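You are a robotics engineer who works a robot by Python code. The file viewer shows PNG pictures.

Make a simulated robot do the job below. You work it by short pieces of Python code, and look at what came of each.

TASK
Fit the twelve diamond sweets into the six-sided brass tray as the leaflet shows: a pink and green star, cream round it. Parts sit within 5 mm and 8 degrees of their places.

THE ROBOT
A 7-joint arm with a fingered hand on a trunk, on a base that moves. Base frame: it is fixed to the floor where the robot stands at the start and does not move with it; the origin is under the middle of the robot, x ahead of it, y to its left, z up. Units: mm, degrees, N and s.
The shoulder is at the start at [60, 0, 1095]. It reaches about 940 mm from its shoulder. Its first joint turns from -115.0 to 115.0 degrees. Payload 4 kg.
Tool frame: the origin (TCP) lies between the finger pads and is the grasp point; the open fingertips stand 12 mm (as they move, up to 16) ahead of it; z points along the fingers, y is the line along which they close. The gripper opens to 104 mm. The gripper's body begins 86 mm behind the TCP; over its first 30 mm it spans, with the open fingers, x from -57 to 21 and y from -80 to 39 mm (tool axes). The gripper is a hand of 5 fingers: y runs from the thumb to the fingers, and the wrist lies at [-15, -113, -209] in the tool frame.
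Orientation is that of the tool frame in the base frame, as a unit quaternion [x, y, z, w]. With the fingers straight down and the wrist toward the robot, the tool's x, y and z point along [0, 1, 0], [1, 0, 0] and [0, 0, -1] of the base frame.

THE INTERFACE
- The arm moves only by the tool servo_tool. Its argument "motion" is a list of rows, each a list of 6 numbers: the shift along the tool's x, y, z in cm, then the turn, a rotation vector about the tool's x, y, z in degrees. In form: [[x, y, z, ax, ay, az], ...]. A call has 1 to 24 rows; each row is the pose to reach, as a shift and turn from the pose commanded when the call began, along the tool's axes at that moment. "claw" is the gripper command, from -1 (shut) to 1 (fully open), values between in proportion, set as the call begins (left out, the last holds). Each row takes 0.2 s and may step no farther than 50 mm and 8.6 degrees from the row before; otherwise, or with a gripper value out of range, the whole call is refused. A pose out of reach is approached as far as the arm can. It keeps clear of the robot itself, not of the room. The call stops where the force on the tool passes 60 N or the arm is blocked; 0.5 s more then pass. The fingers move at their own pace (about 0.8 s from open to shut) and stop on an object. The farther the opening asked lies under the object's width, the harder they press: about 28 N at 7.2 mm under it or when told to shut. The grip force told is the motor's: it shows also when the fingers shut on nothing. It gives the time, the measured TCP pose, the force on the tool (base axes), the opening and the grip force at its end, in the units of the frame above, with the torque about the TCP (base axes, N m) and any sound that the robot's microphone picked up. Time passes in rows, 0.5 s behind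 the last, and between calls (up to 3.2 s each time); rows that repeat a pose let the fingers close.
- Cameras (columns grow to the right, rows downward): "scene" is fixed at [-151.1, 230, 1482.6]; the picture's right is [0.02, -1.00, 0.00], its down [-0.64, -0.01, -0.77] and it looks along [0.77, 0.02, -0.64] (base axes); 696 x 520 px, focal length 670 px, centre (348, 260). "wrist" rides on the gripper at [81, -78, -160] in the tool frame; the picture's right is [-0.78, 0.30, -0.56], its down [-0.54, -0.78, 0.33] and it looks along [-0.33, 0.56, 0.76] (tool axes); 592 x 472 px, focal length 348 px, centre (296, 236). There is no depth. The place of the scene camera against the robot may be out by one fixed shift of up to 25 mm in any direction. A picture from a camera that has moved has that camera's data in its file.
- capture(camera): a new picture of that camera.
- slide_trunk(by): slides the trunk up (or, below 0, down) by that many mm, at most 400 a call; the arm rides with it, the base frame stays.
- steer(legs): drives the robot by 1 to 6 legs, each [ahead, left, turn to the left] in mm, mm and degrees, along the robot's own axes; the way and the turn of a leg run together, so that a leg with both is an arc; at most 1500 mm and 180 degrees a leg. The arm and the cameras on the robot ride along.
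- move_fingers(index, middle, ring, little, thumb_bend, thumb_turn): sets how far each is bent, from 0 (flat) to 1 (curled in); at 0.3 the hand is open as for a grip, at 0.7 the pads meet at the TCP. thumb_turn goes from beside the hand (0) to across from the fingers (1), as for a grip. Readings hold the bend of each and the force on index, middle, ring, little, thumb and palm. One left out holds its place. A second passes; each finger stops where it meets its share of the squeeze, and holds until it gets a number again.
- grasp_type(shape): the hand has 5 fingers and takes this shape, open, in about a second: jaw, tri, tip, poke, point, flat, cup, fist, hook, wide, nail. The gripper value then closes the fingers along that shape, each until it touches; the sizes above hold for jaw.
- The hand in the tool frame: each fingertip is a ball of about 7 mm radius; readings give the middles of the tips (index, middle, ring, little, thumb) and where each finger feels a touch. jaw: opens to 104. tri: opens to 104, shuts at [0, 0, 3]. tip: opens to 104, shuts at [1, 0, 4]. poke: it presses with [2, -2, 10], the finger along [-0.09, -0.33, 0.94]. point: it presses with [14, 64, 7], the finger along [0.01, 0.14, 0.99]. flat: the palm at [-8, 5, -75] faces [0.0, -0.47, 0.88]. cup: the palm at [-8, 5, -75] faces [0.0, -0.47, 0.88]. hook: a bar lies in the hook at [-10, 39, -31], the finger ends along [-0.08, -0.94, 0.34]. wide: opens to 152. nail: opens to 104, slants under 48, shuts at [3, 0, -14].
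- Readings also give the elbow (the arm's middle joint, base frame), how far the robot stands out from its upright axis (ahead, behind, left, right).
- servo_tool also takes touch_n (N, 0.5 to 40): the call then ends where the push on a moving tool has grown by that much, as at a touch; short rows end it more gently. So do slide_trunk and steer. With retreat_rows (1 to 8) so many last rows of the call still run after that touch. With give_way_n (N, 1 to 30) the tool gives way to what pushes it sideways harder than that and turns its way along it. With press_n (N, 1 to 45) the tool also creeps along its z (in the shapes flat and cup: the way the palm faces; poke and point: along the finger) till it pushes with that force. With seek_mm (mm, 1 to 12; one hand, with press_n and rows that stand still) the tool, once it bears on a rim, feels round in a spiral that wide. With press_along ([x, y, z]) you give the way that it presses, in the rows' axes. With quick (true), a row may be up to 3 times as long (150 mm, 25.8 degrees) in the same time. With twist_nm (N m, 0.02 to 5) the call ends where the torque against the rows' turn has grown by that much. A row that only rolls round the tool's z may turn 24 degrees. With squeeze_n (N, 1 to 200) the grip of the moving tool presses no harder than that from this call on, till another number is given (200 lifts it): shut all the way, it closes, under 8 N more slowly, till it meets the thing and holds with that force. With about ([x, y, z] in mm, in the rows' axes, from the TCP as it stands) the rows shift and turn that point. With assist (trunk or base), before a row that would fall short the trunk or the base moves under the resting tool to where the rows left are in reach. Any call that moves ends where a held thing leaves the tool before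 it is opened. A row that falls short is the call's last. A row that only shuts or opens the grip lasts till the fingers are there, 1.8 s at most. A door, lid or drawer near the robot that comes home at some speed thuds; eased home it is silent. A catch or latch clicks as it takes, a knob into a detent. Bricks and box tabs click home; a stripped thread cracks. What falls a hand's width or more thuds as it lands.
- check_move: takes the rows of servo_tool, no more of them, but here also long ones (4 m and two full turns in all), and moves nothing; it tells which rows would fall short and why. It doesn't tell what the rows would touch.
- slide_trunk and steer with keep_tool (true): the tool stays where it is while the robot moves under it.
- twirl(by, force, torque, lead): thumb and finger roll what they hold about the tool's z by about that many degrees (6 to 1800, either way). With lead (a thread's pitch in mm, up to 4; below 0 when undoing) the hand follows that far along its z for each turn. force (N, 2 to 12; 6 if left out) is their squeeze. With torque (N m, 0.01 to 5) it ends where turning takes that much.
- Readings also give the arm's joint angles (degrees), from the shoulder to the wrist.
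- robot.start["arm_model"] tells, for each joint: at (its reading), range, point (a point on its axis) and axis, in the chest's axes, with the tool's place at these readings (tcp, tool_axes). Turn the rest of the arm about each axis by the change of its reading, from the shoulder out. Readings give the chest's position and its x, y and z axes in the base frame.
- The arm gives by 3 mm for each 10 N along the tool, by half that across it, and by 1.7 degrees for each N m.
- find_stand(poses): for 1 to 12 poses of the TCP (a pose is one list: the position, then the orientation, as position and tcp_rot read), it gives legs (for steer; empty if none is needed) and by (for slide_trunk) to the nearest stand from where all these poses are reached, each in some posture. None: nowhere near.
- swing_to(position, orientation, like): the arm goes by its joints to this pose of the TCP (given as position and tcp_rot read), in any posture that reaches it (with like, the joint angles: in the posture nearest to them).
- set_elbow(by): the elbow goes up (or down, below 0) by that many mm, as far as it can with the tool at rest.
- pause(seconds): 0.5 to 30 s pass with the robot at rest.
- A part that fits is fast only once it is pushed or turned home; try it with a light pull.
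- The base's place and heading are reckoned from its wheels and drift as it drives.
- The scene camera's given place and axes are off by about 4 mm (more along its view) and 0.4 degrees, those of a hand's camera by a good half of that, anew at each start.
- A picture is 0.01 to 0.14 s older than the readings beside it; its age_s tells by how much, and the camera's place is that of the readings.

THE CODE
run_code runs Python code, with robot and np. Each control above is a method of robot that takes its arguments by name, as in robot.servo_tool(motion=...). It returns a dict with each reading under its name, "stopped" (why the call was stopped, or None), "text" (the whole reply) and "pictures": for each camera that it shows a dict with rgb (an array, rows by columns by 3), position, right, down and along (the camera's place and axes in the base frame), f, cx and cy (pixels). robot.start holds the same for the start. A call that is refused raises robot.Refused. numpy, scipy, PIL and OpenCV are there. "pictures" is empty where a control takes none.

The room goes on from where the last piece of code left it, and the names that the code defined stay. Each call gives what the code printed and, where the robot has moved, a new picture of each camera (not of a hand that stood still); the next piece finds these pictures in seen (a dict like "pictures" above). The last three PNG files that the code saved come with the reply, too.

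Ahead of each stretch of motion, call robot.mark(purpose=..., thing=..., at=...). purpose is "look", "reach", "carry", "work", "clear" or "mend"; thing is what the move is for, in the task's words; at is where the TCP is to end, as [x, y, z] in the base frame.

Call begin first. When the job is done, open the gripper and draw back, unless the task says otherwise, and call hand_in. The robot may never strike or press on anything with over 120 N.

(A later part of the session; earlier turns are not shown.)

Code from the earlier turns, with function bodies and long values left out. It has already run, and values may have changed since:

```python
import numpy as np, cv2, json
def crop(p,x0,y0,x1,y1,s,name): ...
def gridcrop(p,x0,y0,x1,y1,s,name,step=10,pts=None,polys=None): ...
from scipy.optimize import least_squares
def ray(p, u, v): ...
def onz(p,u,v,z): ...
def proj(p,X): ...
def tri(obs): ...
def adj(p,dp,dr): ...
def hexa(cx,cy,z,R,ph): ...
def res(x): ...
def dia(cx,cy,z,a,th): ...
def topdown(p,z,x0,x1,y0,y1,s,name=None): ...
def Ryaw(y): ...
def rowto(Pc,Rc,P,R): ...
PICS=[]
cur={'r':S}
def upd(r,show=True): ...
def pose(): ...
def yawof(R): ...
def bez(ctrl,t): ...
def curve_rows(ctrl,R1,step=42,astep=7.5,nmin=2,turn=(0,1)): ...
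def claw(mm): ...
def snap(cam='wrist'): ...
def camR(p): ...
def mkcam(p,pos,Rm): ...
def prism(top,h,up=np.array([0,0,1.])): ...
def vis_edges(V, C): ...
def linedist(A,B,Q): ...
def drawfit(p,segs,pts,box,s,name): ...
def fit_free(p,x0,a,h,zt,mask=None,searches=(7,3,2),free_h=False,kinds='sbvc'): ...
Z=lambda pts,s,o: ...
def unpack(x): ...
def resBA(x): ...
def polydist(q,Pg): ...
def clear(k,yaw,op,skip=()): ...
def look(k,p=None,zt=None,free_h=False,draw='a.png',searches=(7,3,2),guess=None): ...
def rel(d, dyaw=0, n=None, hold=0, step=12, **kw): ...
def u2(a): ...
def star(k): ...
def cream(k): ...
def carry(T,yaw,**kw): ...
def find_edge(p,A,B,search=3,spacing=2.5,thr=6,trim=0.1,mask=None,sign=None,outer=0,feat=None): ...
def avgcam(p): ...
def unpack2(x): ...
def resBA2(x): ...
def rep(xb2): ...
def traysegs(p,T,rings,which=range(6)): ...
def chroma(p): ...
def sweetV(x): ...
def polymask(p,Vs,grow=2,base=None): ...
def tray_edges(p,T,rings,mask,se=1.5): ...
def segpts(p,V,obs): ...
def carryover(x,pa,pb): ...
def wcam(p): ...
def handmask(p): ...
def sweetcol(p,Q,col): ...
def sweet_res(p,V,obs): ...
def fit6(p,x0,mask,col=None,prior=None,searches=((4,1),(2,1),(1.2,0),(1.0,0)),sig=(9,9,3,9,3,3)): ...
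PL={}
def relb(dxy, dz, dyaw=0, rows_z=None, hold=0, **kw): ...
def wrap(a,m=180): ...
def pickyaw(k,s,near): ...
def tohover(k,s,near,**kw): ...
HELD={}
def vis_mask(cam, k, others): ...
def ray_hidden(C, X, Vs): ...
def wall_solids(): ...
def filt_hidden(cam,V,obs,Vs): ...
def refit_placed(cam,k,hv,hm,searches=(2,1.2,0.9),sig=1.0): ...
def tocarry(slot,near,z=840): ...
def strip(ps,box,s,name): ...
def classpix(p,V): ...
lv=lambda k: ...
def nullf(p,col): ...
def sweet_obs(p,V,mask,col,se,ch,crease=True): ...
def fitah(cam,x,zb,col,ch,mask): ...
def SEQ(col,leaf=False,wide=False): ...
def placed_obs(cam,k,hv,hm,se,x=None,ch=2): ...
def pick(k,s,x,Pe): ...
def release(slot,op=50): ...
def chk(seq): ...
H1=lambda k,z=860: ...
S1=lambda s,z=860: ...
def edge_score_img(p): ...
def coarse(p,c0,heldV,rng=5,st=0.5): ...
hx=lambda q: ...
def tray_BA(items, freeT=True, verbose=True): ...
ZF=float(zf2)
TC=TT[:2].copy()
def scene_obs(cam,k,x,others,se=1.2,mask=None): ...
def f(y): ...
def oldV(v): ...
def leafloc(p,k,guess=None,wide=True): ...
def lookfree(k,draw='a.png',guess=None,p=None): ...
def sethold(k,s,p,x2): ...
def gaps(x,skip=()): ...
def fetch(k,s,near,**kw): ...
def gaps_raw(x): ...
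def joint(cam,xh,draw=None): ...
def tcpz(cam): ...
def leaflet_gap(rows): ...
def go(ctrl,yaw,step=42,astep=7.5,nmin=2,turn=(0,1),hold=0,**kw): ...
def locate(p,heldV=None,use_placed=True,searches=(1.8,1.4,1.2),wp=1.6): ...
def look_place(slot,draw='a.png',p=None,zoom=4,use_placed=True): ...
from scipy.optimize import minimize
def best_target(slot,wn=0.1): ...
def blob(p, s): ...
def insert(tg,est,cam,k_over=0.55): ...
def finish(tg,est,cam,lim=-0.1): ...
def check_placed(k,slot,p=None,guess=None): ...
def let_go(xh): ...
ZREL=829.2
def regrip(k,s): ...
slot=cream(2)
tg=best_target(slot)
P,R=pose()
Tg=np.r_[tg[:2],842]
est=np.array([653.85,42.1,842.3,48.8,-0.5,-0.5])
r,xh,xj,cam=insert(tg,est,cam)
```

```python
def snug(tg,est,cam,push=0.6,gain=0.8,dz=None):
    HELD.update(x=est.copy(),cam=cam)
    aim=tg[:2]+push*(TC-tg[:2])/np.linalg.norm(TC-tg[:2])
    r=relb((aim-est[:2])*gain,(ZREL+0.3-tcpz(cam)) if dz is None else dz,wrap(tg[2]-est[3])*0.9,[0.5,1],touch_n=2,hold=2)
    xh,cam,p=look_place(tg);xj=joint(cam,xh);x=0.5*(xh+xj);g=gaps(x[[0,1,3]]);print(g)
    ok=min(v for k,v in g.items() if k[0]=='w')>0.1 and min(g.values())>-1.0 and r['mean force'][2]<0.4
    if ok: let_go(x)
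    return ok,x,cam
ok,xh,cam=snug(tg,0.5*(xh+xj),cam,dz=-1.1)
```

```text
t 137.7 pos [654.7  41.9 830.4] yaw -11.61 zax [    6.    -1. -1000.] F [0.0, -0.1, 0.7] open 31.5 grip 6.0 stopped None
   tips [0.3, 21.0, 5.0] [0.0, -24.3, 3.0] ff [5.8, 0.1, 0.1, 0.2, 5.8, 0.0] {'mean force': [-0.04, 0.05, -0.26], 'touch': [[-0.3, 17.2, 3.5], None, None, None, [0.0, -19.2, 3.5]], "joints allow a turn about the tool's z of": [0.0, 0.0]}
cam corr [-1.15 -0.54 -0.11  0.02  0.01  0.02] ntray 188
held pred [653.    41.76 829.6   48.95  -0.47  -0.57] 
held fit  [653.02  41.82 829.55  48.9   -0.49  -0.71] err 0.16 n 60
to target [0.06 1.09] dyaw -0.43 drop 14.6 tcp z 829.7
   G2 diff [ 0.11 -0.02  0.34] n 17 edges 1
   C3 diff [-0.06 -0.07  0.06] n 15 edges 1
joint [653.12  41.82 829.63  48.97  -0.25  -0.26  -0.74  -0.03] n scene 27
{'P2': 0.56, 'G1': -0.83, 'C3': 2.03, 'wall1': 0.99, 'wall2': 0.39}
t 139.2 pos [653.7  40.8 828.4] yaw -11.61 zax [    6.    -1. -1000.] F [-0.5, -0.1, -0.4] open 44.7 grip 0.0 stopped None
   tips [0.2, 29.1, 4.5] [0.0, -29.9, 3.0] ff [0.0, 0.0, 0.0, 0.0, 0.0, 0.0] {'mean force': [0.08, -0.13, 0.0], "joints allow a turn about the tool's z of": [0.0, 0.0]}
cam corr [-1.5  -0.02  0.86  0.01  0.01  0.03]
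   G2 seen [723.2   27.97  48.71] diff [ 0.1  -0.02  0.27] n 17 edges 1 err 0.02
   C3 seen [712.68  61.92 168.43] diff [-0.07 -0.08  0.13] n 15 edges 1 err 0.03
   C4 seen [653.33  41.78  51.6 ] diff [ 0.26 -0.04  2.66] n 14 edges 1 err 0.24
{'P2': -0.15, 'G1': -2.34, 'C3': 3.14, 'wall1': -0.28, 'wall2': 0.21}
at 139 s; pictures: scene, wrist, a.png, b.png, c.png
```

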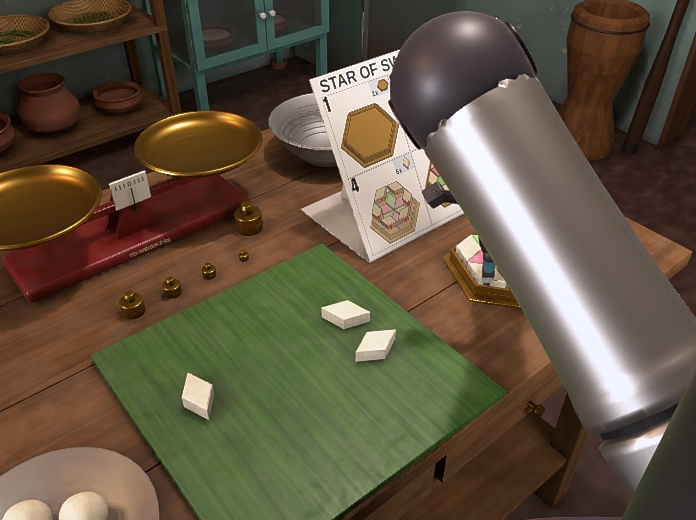

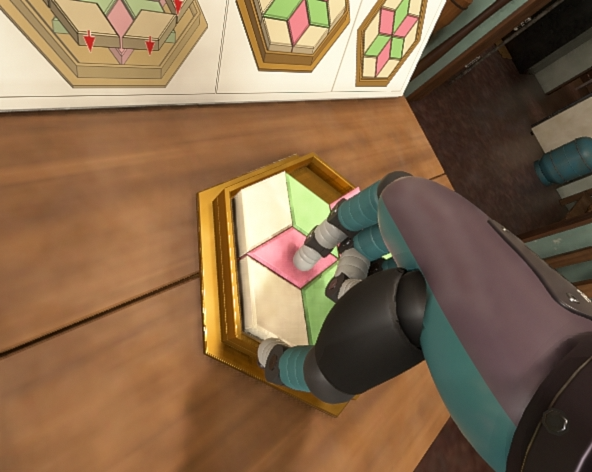

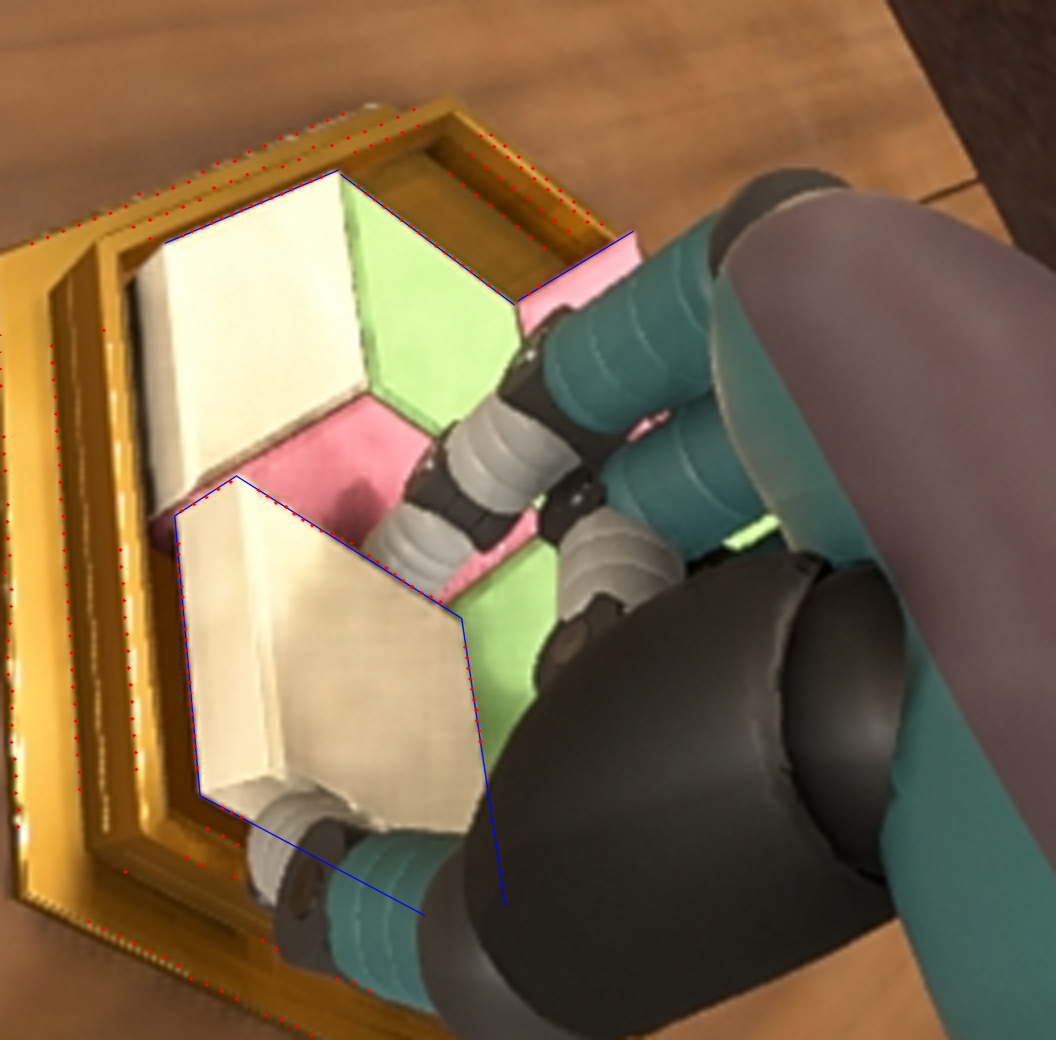

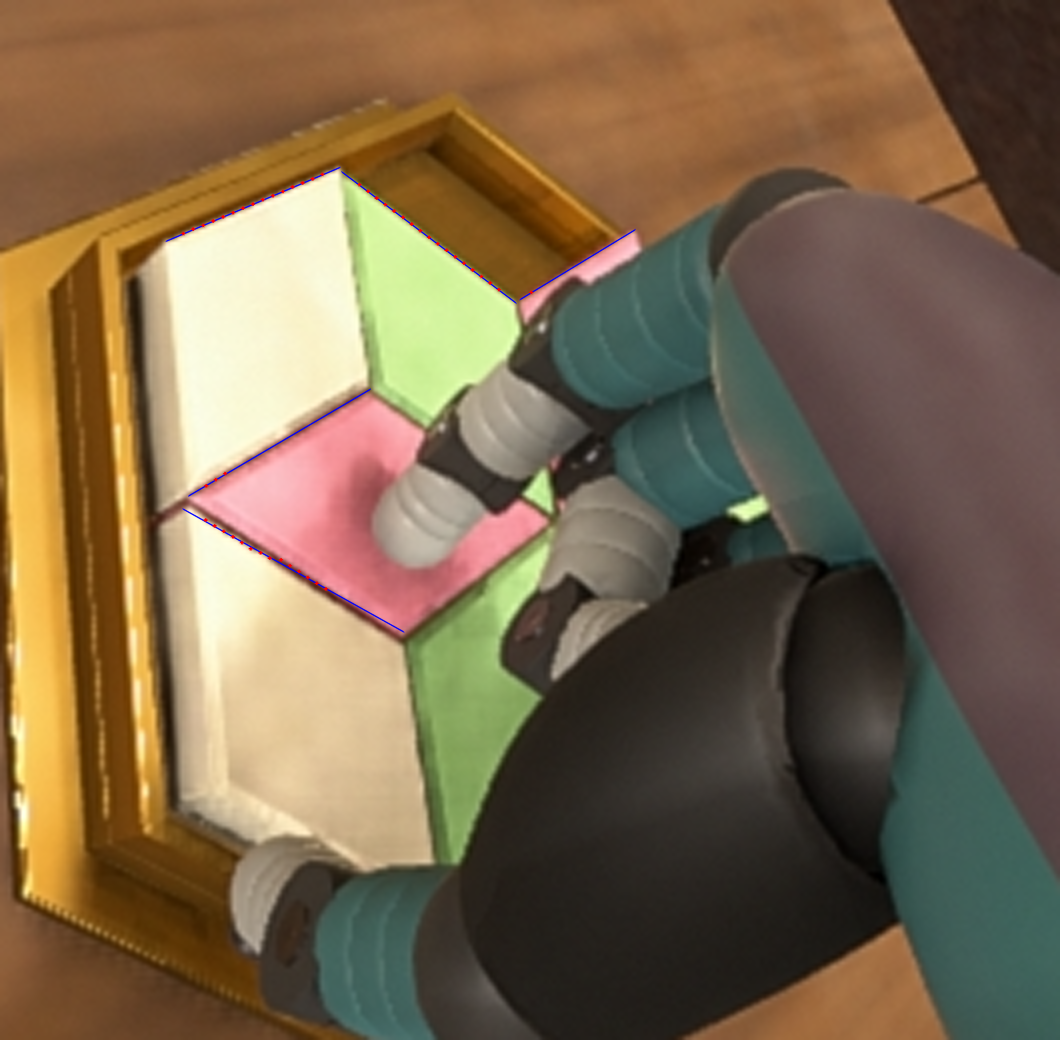

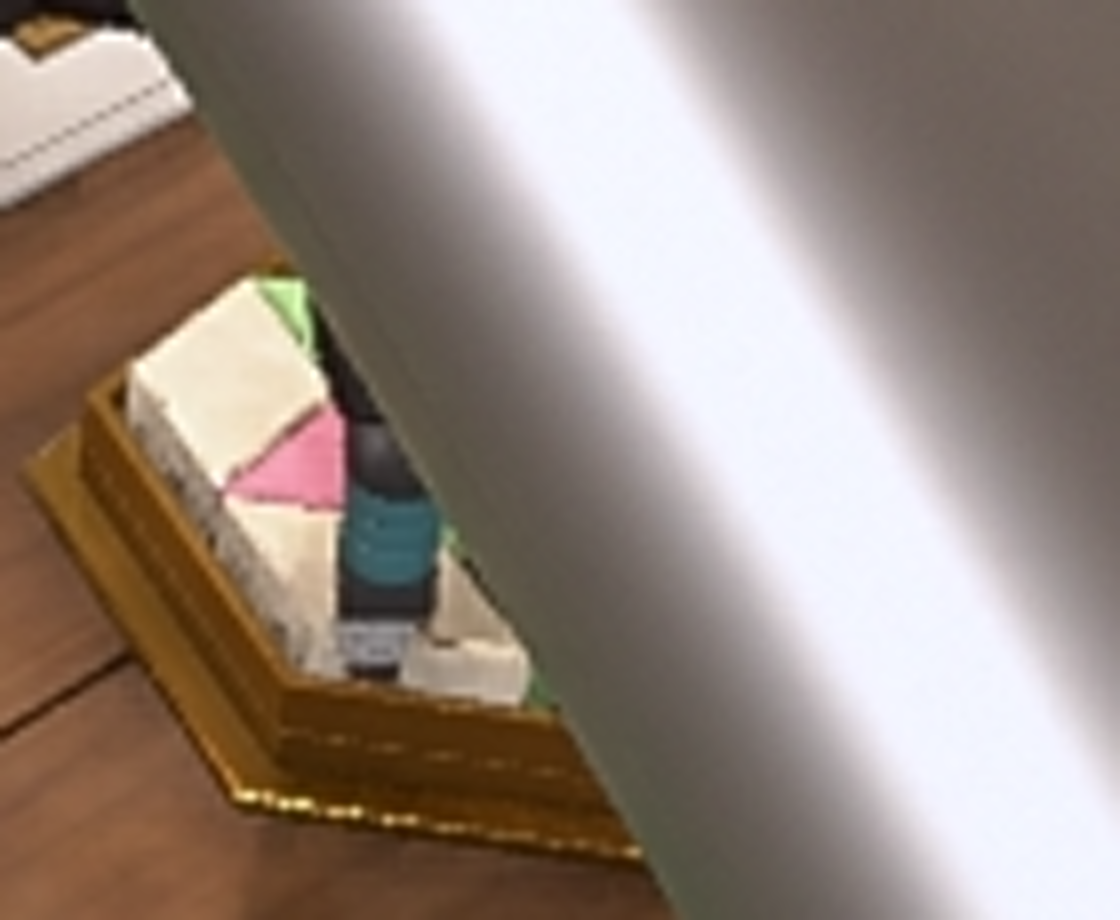

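```python
PL['C4'][[0,1,3]]=[653.0,42.2,228.7]
P,R=pose();up=(P+[0,0,40],-11.5)
def trip(k,y,slot,y2): return [(H1(k),y),(H1(k,813),y),(H1(k),y),(S1(slot),y2),(S1(slot,829),y2),(S1(slot),y2)]
print('neg',chk([up]+trip('C5',-29,cream(5),-11.5)+trip('C1',-36,cream(3),-11.5)+trip('C2',8.4,cream(0),-11.5)))
print('neg2',chk([up]+trip('C2',8.4,cream(3),-11.5)+trip('C1',-36,cream(0),-11.5)+trip('C5',-29,cream(5),-11.5)))
print('pos',chk([up]+trip('C1',24,cream(3),48.5)+trip('C2',68.4,cream(0),48.5)+trip('C5',91,cream(5),108.5)))
Tg=H1('C5',838)
print(robot.check_move(motion=curve_rows([P+[0,0,40],P+[0,0,85],Tg+[0,0,45],Tg],Ryaw(-29),turn=(0.12,0.92)))['text'])
```

```text
neg would fall short: row 2, 3, 4, 5, 8, 9, 10, 11 (row 2: joint 7 at its end (1 is at the shoulder); short by 293.0 mm and 12.0 degrees; another posture of the arm reaches the last pose; with assist the robot looks for a place from which the rows are in reach)

neg2 would fall short: row 8, 9, 10, 11, 14, 15, 16, 17 (row 8: joint 7 at its end (1 is at the shoulder); short by 138.0 mm and 12.0 degrees; another posture of the arm reaches the last pose; with assist the robot looks for a place from which the rows are in reach)

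pos would fall short: row 17, 18, 19 (row 17: joint 4 at its end (1 is at the shoulder); short by 70.0 mm and 2.0 degrees; no clear posture reaches the last pose from here; it does with the base 200.0 mm ahead and 0.0 to the left; it does with the tool turned by [-13.0, -27.0, 0.0] degrees about the base axes; with assist the robot looks for a place from which the rows are in reach)

would fall short: row 7, 8, 9, 10, 11, 12, 13, 14, 15 (row 7: joint 7 at its end (1 is at the shoulder); short by 39.0 mm and 2.0 degrees; another posture of the arm reaches the last pose; with assist the robot looks for a place from which the rows are in reach)
fingertips at the last pose, as now bent (base frame): [[440.0, 427.0, 836.0], [408.0, 436.0, 888.0], [397.0, 423.0, 897.0], [391.0, 413.0, 903.0], [389.0, 456.0, 837.0]]
at 139 s; pictures: scene, wrist
```

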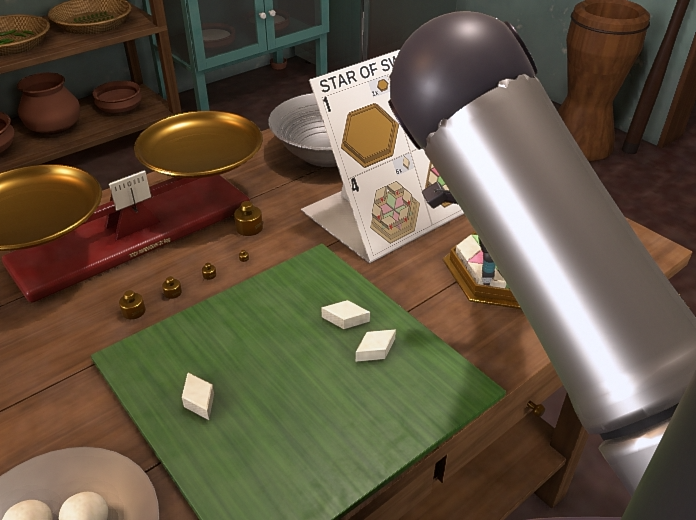

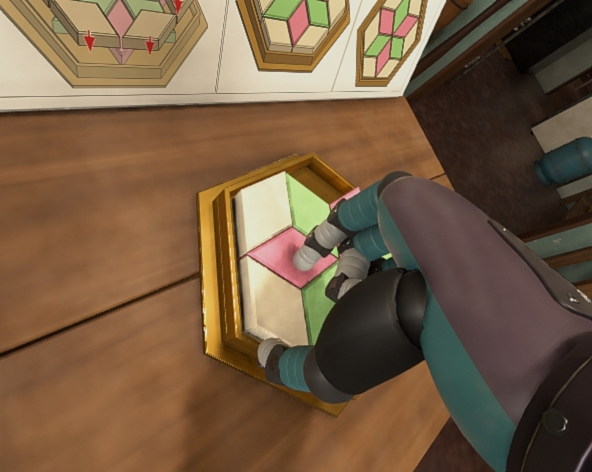

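```python
print(chk([up]+trip('C1',24,cream(5),-11.5)+trip('C2',8.4,cream(0),-11.5)+trip('C5',91,cream(3),-11.5)))
print(chk([up]+trip('C5',91,cream(3),-11.5)+trip('C1',24,cream(5),-11.5)+trip('C2',8.4,cream(0),-11.5)))
print(clear('C1',24,50),clear('C2',8.4,50),clear('C5',91,50))
```

```text
every row is in reach

every row is in reach

[(np.float64(77.5), 'C2'), (np.float64(14.5), 'C2')] [(np.float64(15.2), 'C1'), (np.float64(77.8), 'C1')] [(np.float64(232.1), 'C1'), (np.float64(173.9), 'C2')]
at 139 s; pictures: scene, wrist
```

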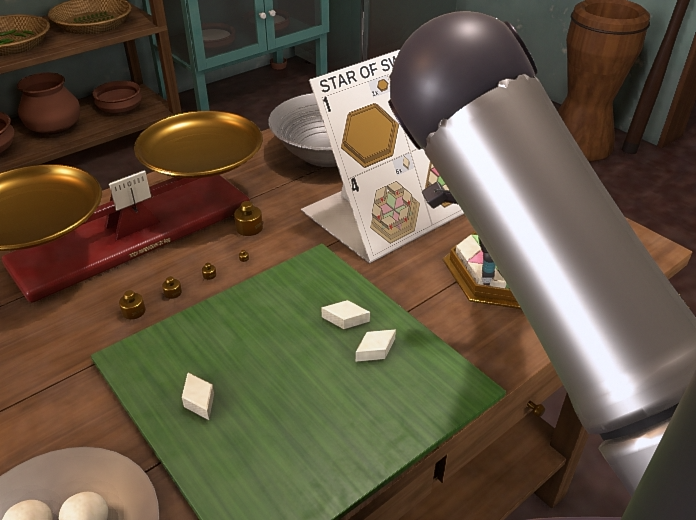

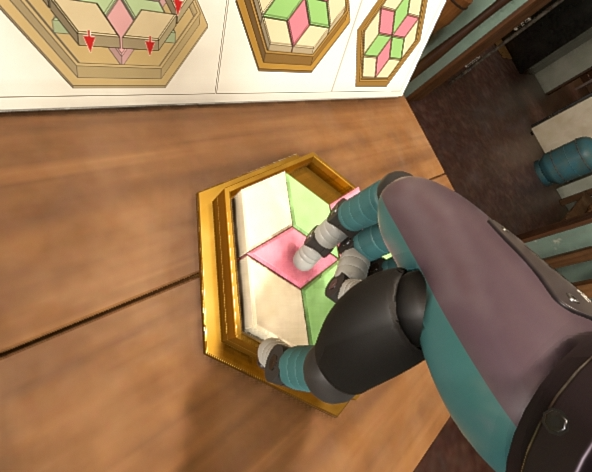

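```python
GZ=-0.7
x3=fetch('C5',1,91)
if x3 is not None:
    slot=cream(3);tg=best_target(slot);print(tg,gaps(tg))
    r=tocarry(tg,-11.5,z=843)
    xh,cam,p=look_place(tg,draw='b.png');xj=joint(cam,xh,'c.png')
```

```text
C5 yaw 90.9 clear [(np.float64(232.1), 'C1'), (np.float64(174.0), 'C2')]
t 143.6 pos [414.3 440.9 841.3] yaw 90.92 zax [    0.    -2. -1000.] F [-0.1, -0.3, -0.5] open 48.8 grip 0.1 stopped None
   tips [-0.3, 32.2, 3.7] [-0.6, -32.6, 2.8] ff [0.0, 0.0, 0.0, 0.0, 0.0, 0.1] {"joints allow a turn about the tool's z of": [210.0, -300.0]}
   joints [-54.7, 52.0, -19.0, 89.9, -99.8, -40.4, 69.7] rows 21 leaflet gap 127
C5 fit [413.81 441.51  31.04] err 0.07 n 91 moved [-1.27  1.51  0.17] cam [ 0.01 -0.02 -0.17] sd 0.58 ['C5'] TCP [415.13 442.27 841.1 ] in tool [ 1.33 -0.68 27.8 ]
descent [ -1.03  -0.05 -28.5 ] dyaw 0.0
t 145.3 pos [414.6 440.2 811. ] yaw 90.69 zax [   -0.     2. -1000.] F [-0.2, -0.3, 0.3] open 48.8 grip 0.2 stopped None
   tips [-0.3, 32.2, 3.7] [-0.6, -32.6, 2.8] ff [0.0, 0.1, 0.1, 0.0, 0.0, 0.1] {"joints allow a turn about the tool's z of": [220.0, -300.0]}
C5 fit [413.87 440.65  31.24] err 0.08 n 67 moved [-1.21  0.64  0.37] cam [-0.    0.01  0.46] sd 0.68 ['C5'] TCP [415.23 440.95 812.39] in tool [ 1.36 -0.29 -0.91]
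t 146.9 pos [414.6 440.1 810.8] yaw 90.69 zax [   -0.     2. -1000.] F [-0.5, 0.6, -0.4] open 30.7 grip 5.8 stopped None
   tips [0.0, 20.6, 4.0] [-0.2, -25.4, 2.9] ff [5.8, 0.0, 0.0, 0.0, 5.8, 0.0] {'mean force': [-0.02, 0.08, 0.26], 'touch': [[-0.2, 15.6, 4.3], None, None, None, [-0.3, -20.1, 3.1]], "joints allow a turn about the tool's z of": [220.0, -300.0]}
C5 fit [413.62 439.68  30.99] err 0.07 n 56 moved [-1.46 -0.33  0.12] cam [0.   0.01 0.14] sd 0.65 ['C5'] TCP [415.23 440.85 811.87] in tool [ 1.62 -1.15 -1.43]
   rel yaw 0.30
[640.28 -18.92 288.47] {'P3': 0.9, 'G1': 1.72, 'C6': 1.66, 'C4': 1.44, 'wall2': 0.08, 'wall3': 0.65}
t 151.6 pos [642.  -18.7 844.5] yaw -11.36 zax [   -6.     1. -1000.] F [-0.9, -0.3, -0.8] open 30.7 grip 5.8 stopped None
   tips [0.0, 20.6, 4.0] [-0.2, -25.4, 2.9] ff [5.7, 0.1, 0.1, 0.0, 5.7, 0.1] {'touch': [[0.0, 16.4, 4.7], None, None, None, [0.1, -19.6, 2.4]], "joints allow a turn about the tool's z of": [0.0, -170.0]}
   joints [-22.7, 52.7, -33.5, 96.0, -87.6, -13.8, 112.9] rows 21 leaflet gap 144
cam corr [-0.56 -0.72 -1.18  0.12 -0.21 -0.22] ntray 303
held pred [641.12 -17.81 844.21 -71.33   0.12   0.19] 
held fit  [640.09 -16.72 844.73 -71.54   0.67  -3.7 ] err 0.16 n 65
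to target [ 0.2 -2.2] dyaw 0.00 drop 29.7 tcp z 842.6
   P2 diff [0.34 0.4  0.04] n 14 edges 1
   P3 diff [ 0.16 -0.03 -0.57] n 17 edges 1
   P1 diff [0.17 0.18 0.09] n 23 edges 2
   G2 diff [-0.34 -0.5   0.11] n 36 edges 2
   G3 diff [-0.32  0.59 -0.13] n 23 edges 2
   G1 diff [ 0.16 -0.76 -0.75] n 19 edges 1
   C3 diff [-0.14 -0.16 -0.06] n 18 edges 1
   C4 diff [-0.31  0.05  0.58] n 23 edges 1
joint [640.44 -17.42 844.18 -71.59   1.77  -2.88  -0.87   0.65] n scene 33
at 152 s; pictures: scene, wrist, a.png, b.png, c.png
```

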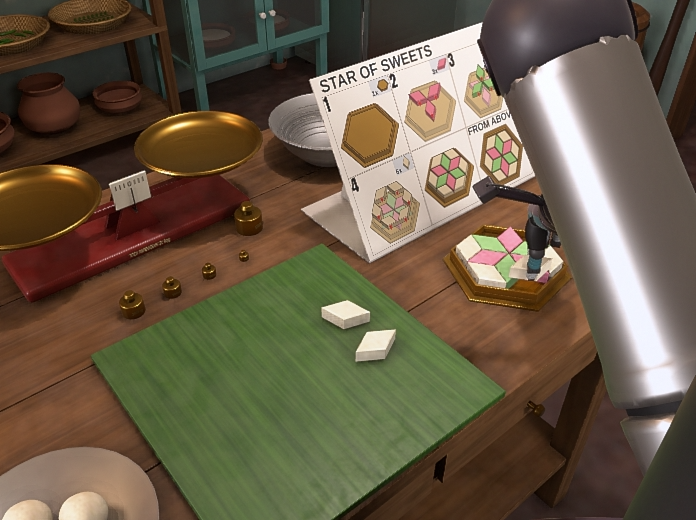

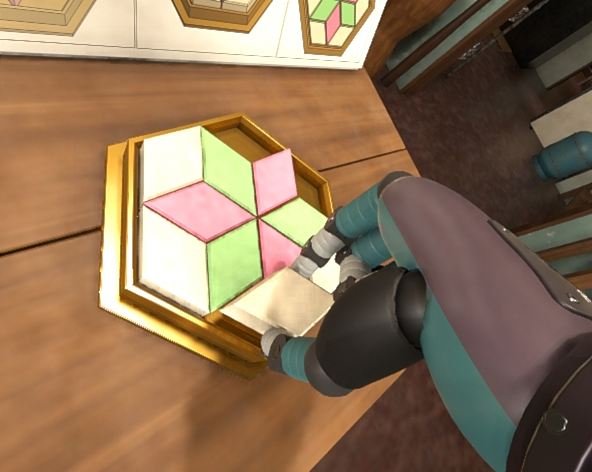

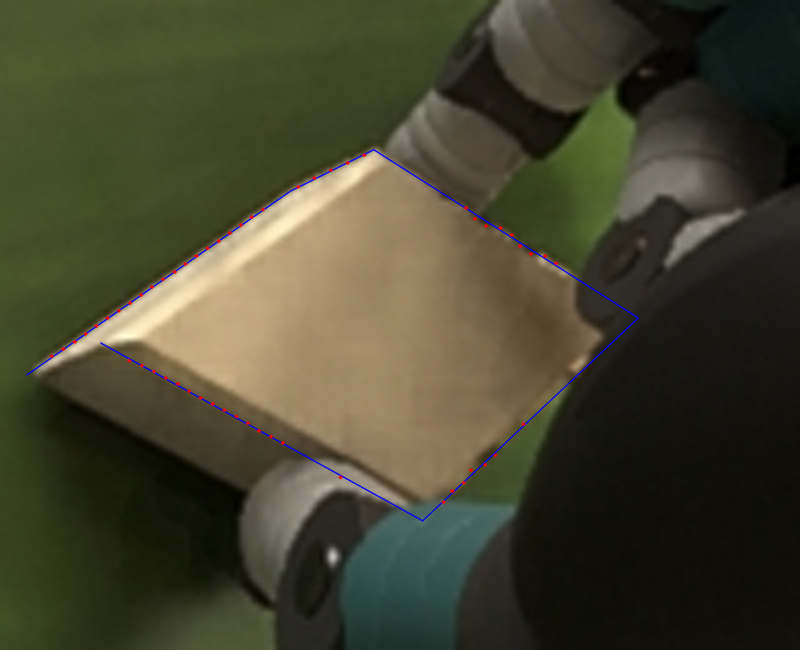

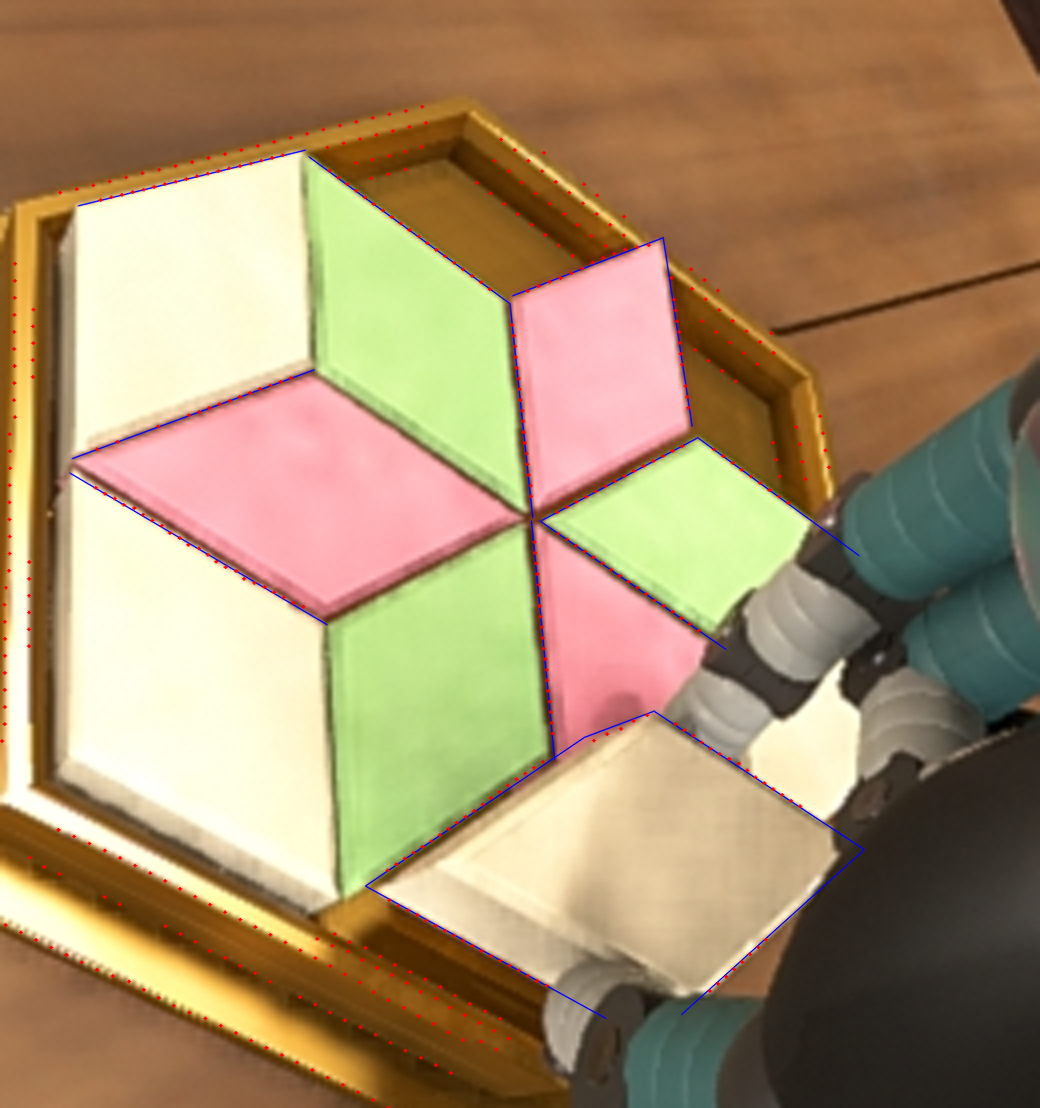

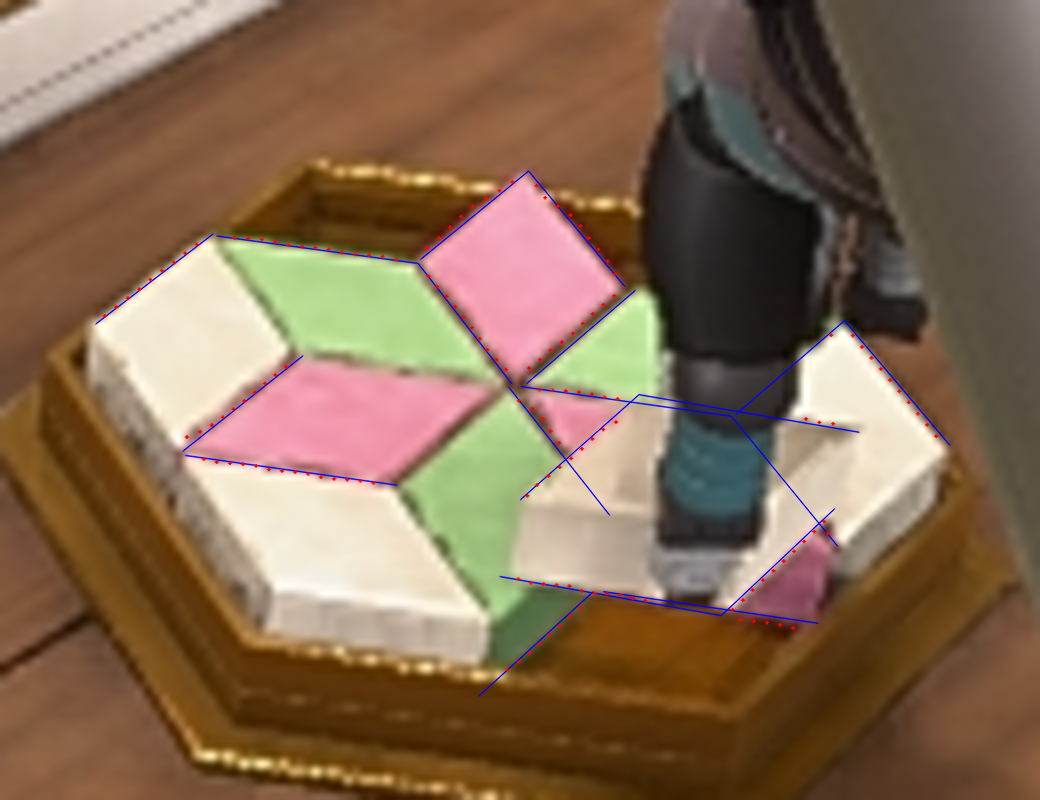

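```python
PL['G1'][[0,1,3]]=[664.45,8.5,168.4]
def best_target(slot,wn=0.1):
    lim=np.array([0.5 if k[0]=='C' else 2.5 for k in PL]+[2.8]*6)
    f=lambda y:np.sum(np.maximum(lim-np.array(gaps_raw(y)),0)**2)+np.sum(((y-slot)*[wn,wn,0.4])**2)
    return min((minimize(f,slot+d,method='Nelder-Mead',options=dict(initial_simplex=slot+d+np.vstack([np.zeros(3),np.eye(3)*0.6]),xatol=0.02,fatol=1e-3)) for d in(np.zeros(3),np.array([-.4,-.4,-.3]))),key=lambda r:r.fun).x
tg=best_target(slot);print(tg,gaps(tg))
def SEQ(col,leaf=False,wide=False):
    ch=0 if(leaf and col=='G') else 2
    return (((7,1),(4,1)) if wide else ())+((2,ch),(1.5,ch),(1.1,ch))
def find_held(cam,g,col):
    hm=handmask(cam);x=g.copy();solids=[sweetV(v) for v in PL.values()]+wall_solids()
    for se,ch in SEQ(col):
        obs=filt_hidden(cam,sweetV(x),sweet_obs(cam,sweetV(x),hm,col,se,ch),solids)
        def f(y):
            o=sweet_res(cam,sweetV(y),obs);return np.r_[np.sign(o)*np.sqrt(2*0.09*(np.sqrt(1+o*o/0.09)-1)),(y-g)/np.array((1,1,0.3,2,0.5,0.5))*0.5]
        x=least_squares(f,x).x
    return x,obs
p=PICS[-1];g=carryover(HELD['x'],HELD['cam'],cam);x,obs=find_held(cam,g,'C');print(g,x)
a,b=segpts(cam,sweetV(x),obs);drawfit(cam,a,b,(205,245,345,355),8,'a.png')
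strip([HELD['cam'],p],(210,250,345,345),6,'b.png')
```

```text
[640.91 -18.75 288.4 ] {'P3': 0.36, 'G1': 0.85, 'C6': 1.29, 'C4': 1.11, 'wall2': 0.65, 'wall3': 1.16}
[641.12 -17.81 844.21 -71.33   0.12   0.19] [641.08 -17.87 843.95 -71.89  -0.02   0.4 ]
at 152 s; pictures: a.png, b.png
```

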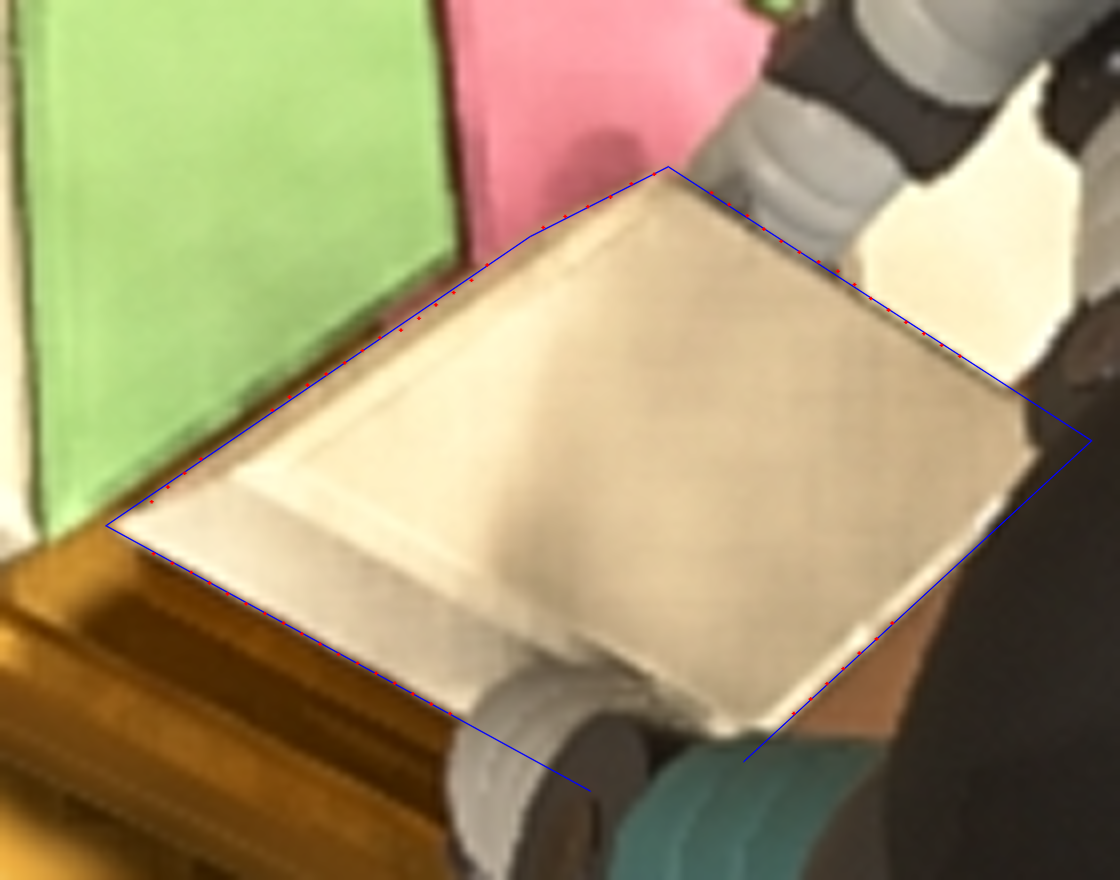

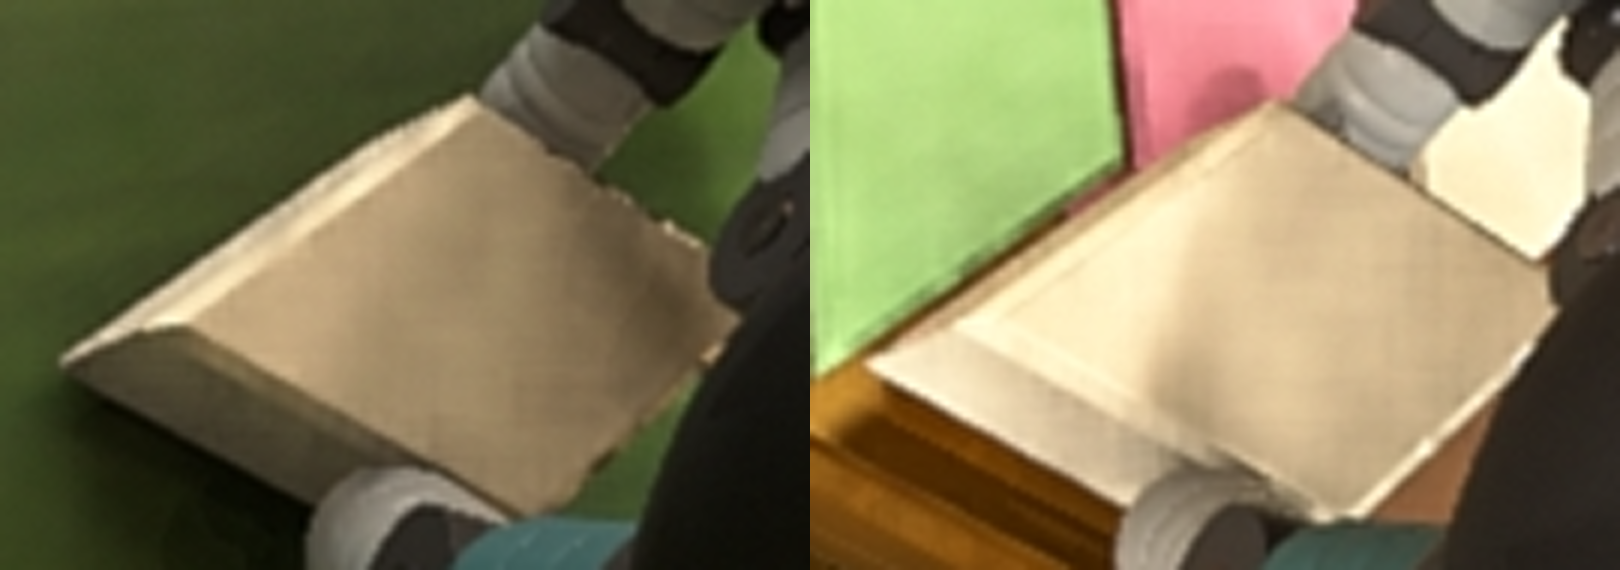

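```python
def look_place(slot,draw='a.png',p=None,zoom=4,use_placed=True):
    p=p or snap();hx=lambda q:carryover(HELD['x'],HELD['cam'],q);col=HELD['k'][0]
    cam,d,te,so=locate(p,lambda q:sweetV(hx(q)),use_placed=use_placed,wp=1.0);hm=handmask(p);g=hx(cam)
    x,obs=find_held(cam,g,col);s_,p_=segpts(cam,sweetV(x),obs);e=np.median(np.abs(sweet_res(cam,sweetV(x),obs)))
    print('cam corr',d,'ntray',sum(len(Q) for Q in te.values()));print('held pred',g,'\nheld fit ',x,'err %.2f n %d'%(e,len(p_)))
    print('to target',slot[:2]-x[:2],'dyaw %.2f'%wrap(slot[2]-x[3]),'drop %.1f'%(x[2]-ZF),'tcp z %.1f'%tcpz(cam))
    for k in PL:
        y,ob=refit_placed(cam,k,[sweetV(x)],hm);a,b=segpts(cam,sweetV(y),ob);s_+=a;p_+=b
        if len(b)>8: print('  ',k,'diff',(y-PL[k])[[0,1,3]],'n',len(b),'edges',len(ob))
    cc=proj(cam,np.r_[TC,810])[0]
    drawfit(cam,s_,p_+[q for Q in te.values() for q in Q],(min(cc[0]-130,200),min(cc[1]-130,230),max(cc[0]+130,345),max(cc[1]+130,365)),zoom,draw)
    return x,cam,p
r,xh,xj,cam=insert(tg+[-0.2,-0.1,0],x,cam)
```

```text
t 153.4 pos [643.5 -19.1 829.6] yaw -11.36 zax [   -6.     1. -1000.] F [0.7, -0.6, -0.7] open 30.7 grip 5.7 stopped None
   tips [0.0, 20.6, 4.0] [-0.2, -25.4, 2.9] ff [5.6, 0.0, 0.1, 0.0, 5.8, 0.0] {'mean force': [-0.08, 0.2, -0.28], 'touch': [[0.8, 15.8, 4.0], None, None, None, [0.0, -18.9, 3.7]], "joints allow a turn about the tool's z of": [0.0, -160.0]}
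cam corr [-0.07 -0.6  -0.32  0.09 -0.09 -0.06] ntray 278
held pred [642.08 -18.35 831.29 -71.82  -0.12   0.44] 
held fit  [642.04 -18.27 831.26 -71.98  -0.03   0.42] err 0.12 n 43
to target [-1.34 -0.58] dyaw 0.38 drop 16.3 tcp z 829.8
   P2 diff [ 0.24  0.27 -0.05] n 21 edges 1
   P3 diff [ 0.58  0.28 -0.32] n 11 edges 2
   P1 diff [ 0.38 -0.02  0.38] n 28 edges 2
   G2 diff [-0.29 -0.63  0.07] n 31 edges 2
   G3 diff [-0.1   0.2   0.01] n 22 edges 2
   G1 diff [ 0.12 -0.44 -0.06] n 16 edges 1
   C3 diff [-0.22 -0.25  0.15] n 19 edges 1
   C4 diff [-0.46  0.07 -0.04] n 25 edges 1
joint [642.1  -18.63 830.81 -71.38   0.66  -0.34  -1.1    0.37] n scene 33
{'P3': -0.65, 'G1': -0.47, 'C6': 1.4, 'C4': 1.02, 'wall2': 1.6, 'wall3': 2.07} {'P3': -0.91, 'G1': -0.07, 'C6': 1.04, 'C4': 1.38, 'wall2': 1.73, 'wall3': 2.05}
at 153 s; pictures: scene, wrist, a.png, b.png
```

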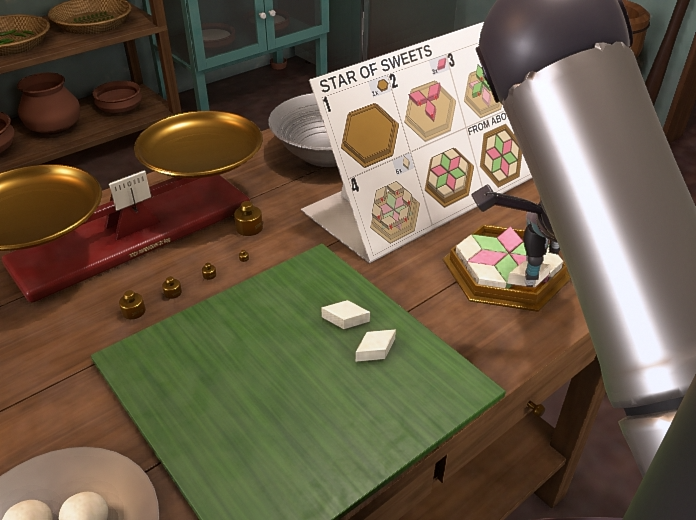

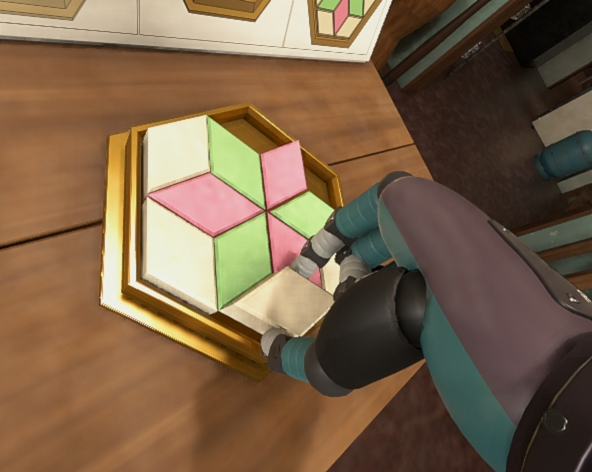

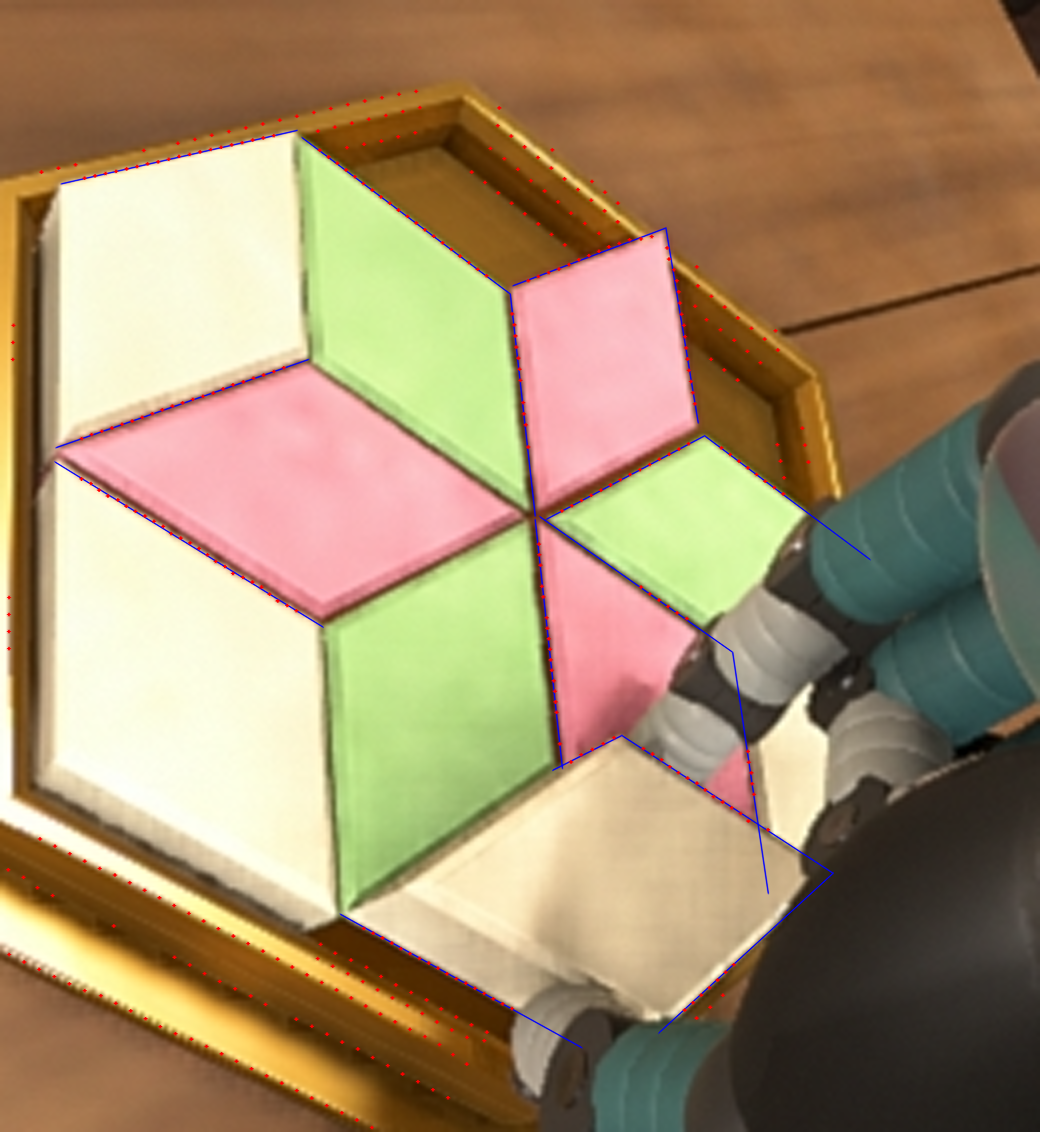

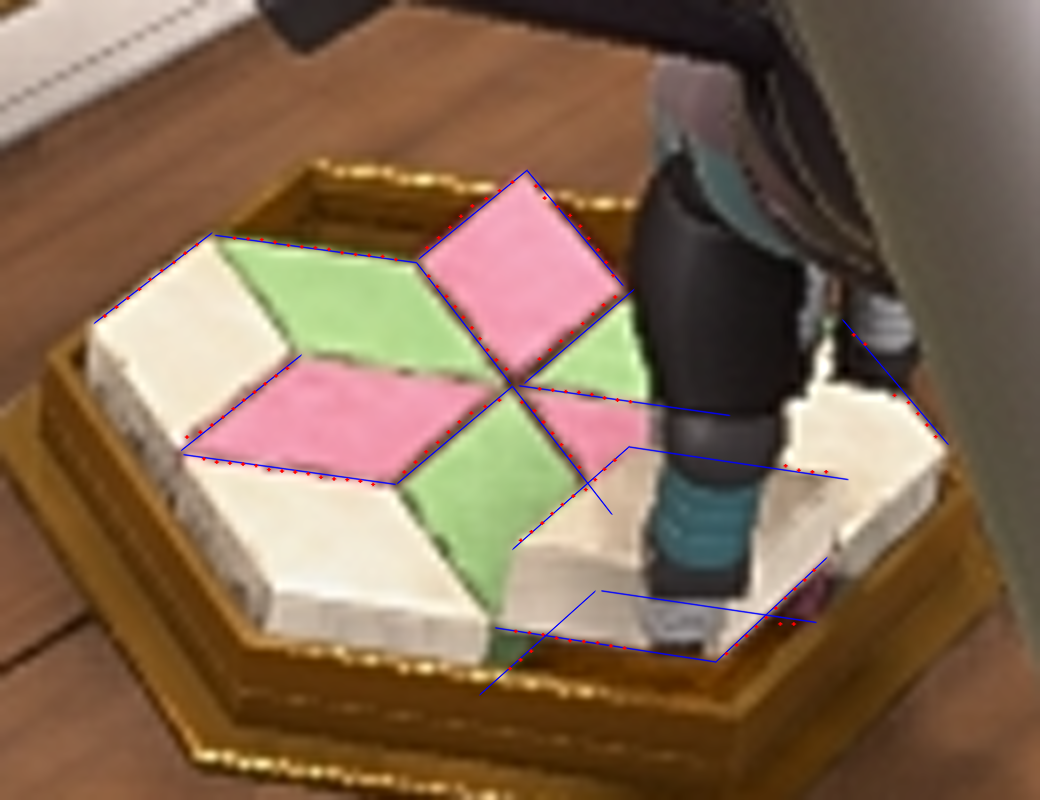

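```python
PL['P3'][[0,1]]+=[0.5,0.2]
let_go(0.5*(xh+xj))
```

```text
t 154.9 pos [643.4 -19.3 830.3] yaw -11.28 zax [   -4.    -1. -1000.] F [0.2, 1.0, -0.4] open 44.0 grip 0.0 stopped None
   tips [0.2, 29.3, 4.1] [0.9, -30.1, 2.5] ff [0.0, 0.1, 0.1, 0.0, 0.0, 0.0] {'mean force': [-0.04, 0.06, 0.02], "joints allow a turn about the tool's z of": [0.0, -160.0]}
cam corr [-0.45 -0.5  -1.23  0.18 -0.1  -0.09]
   P2 seen [688.61  35.75 108.08] diff [ 0.22  0.25 -0.  ] n 21 edges 1 err 0.03
   P3 seen [676.26 -25.94 226.72] diff [ 0.06  0.01 -1.58] n 16 edges 2 err 0.10
   P1 seen [736.12  -6.18 349.24] diff [ 0.42 -0.08  0.44] n 28 edges 2 err 0.25
   G2 seen [722.81  27.33  48.68] diff [-0.3  -0.67  0.23] n 36 edges 2 err 0.06
   G3 seen [711.17 -34.29 108.76] diff [-0.08  0.16  0.06] n 22 edges 2 err 0.04
   G1 seen [664.58   7.99 168.47] diff [ 0.13 -0.51  0.07] n 15 edges 1 err 0.09
   C3 seen [712.51  61.72 168.42] diff [-0.24 -0.28  0.12] n 19 edges 1 err 0.04
   C4 seen [652.86  42.22 230.36] diff [-0.14  0.02  1.66] n 25 edges 1 err 0.31
   C5 seen [641.48 -19.14 -71.29] diff [-0.59 -0.7   0.39] n 16 edges 1 err 0.03
{'P3': -0.0, 'G1': 0.71, 'C6': 0.74, 'C4': 1.67, 'wall2': 1.18, 'wall3': 1.24}
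at 155 s; pictures: scene, wrist, b.png, c.png
```

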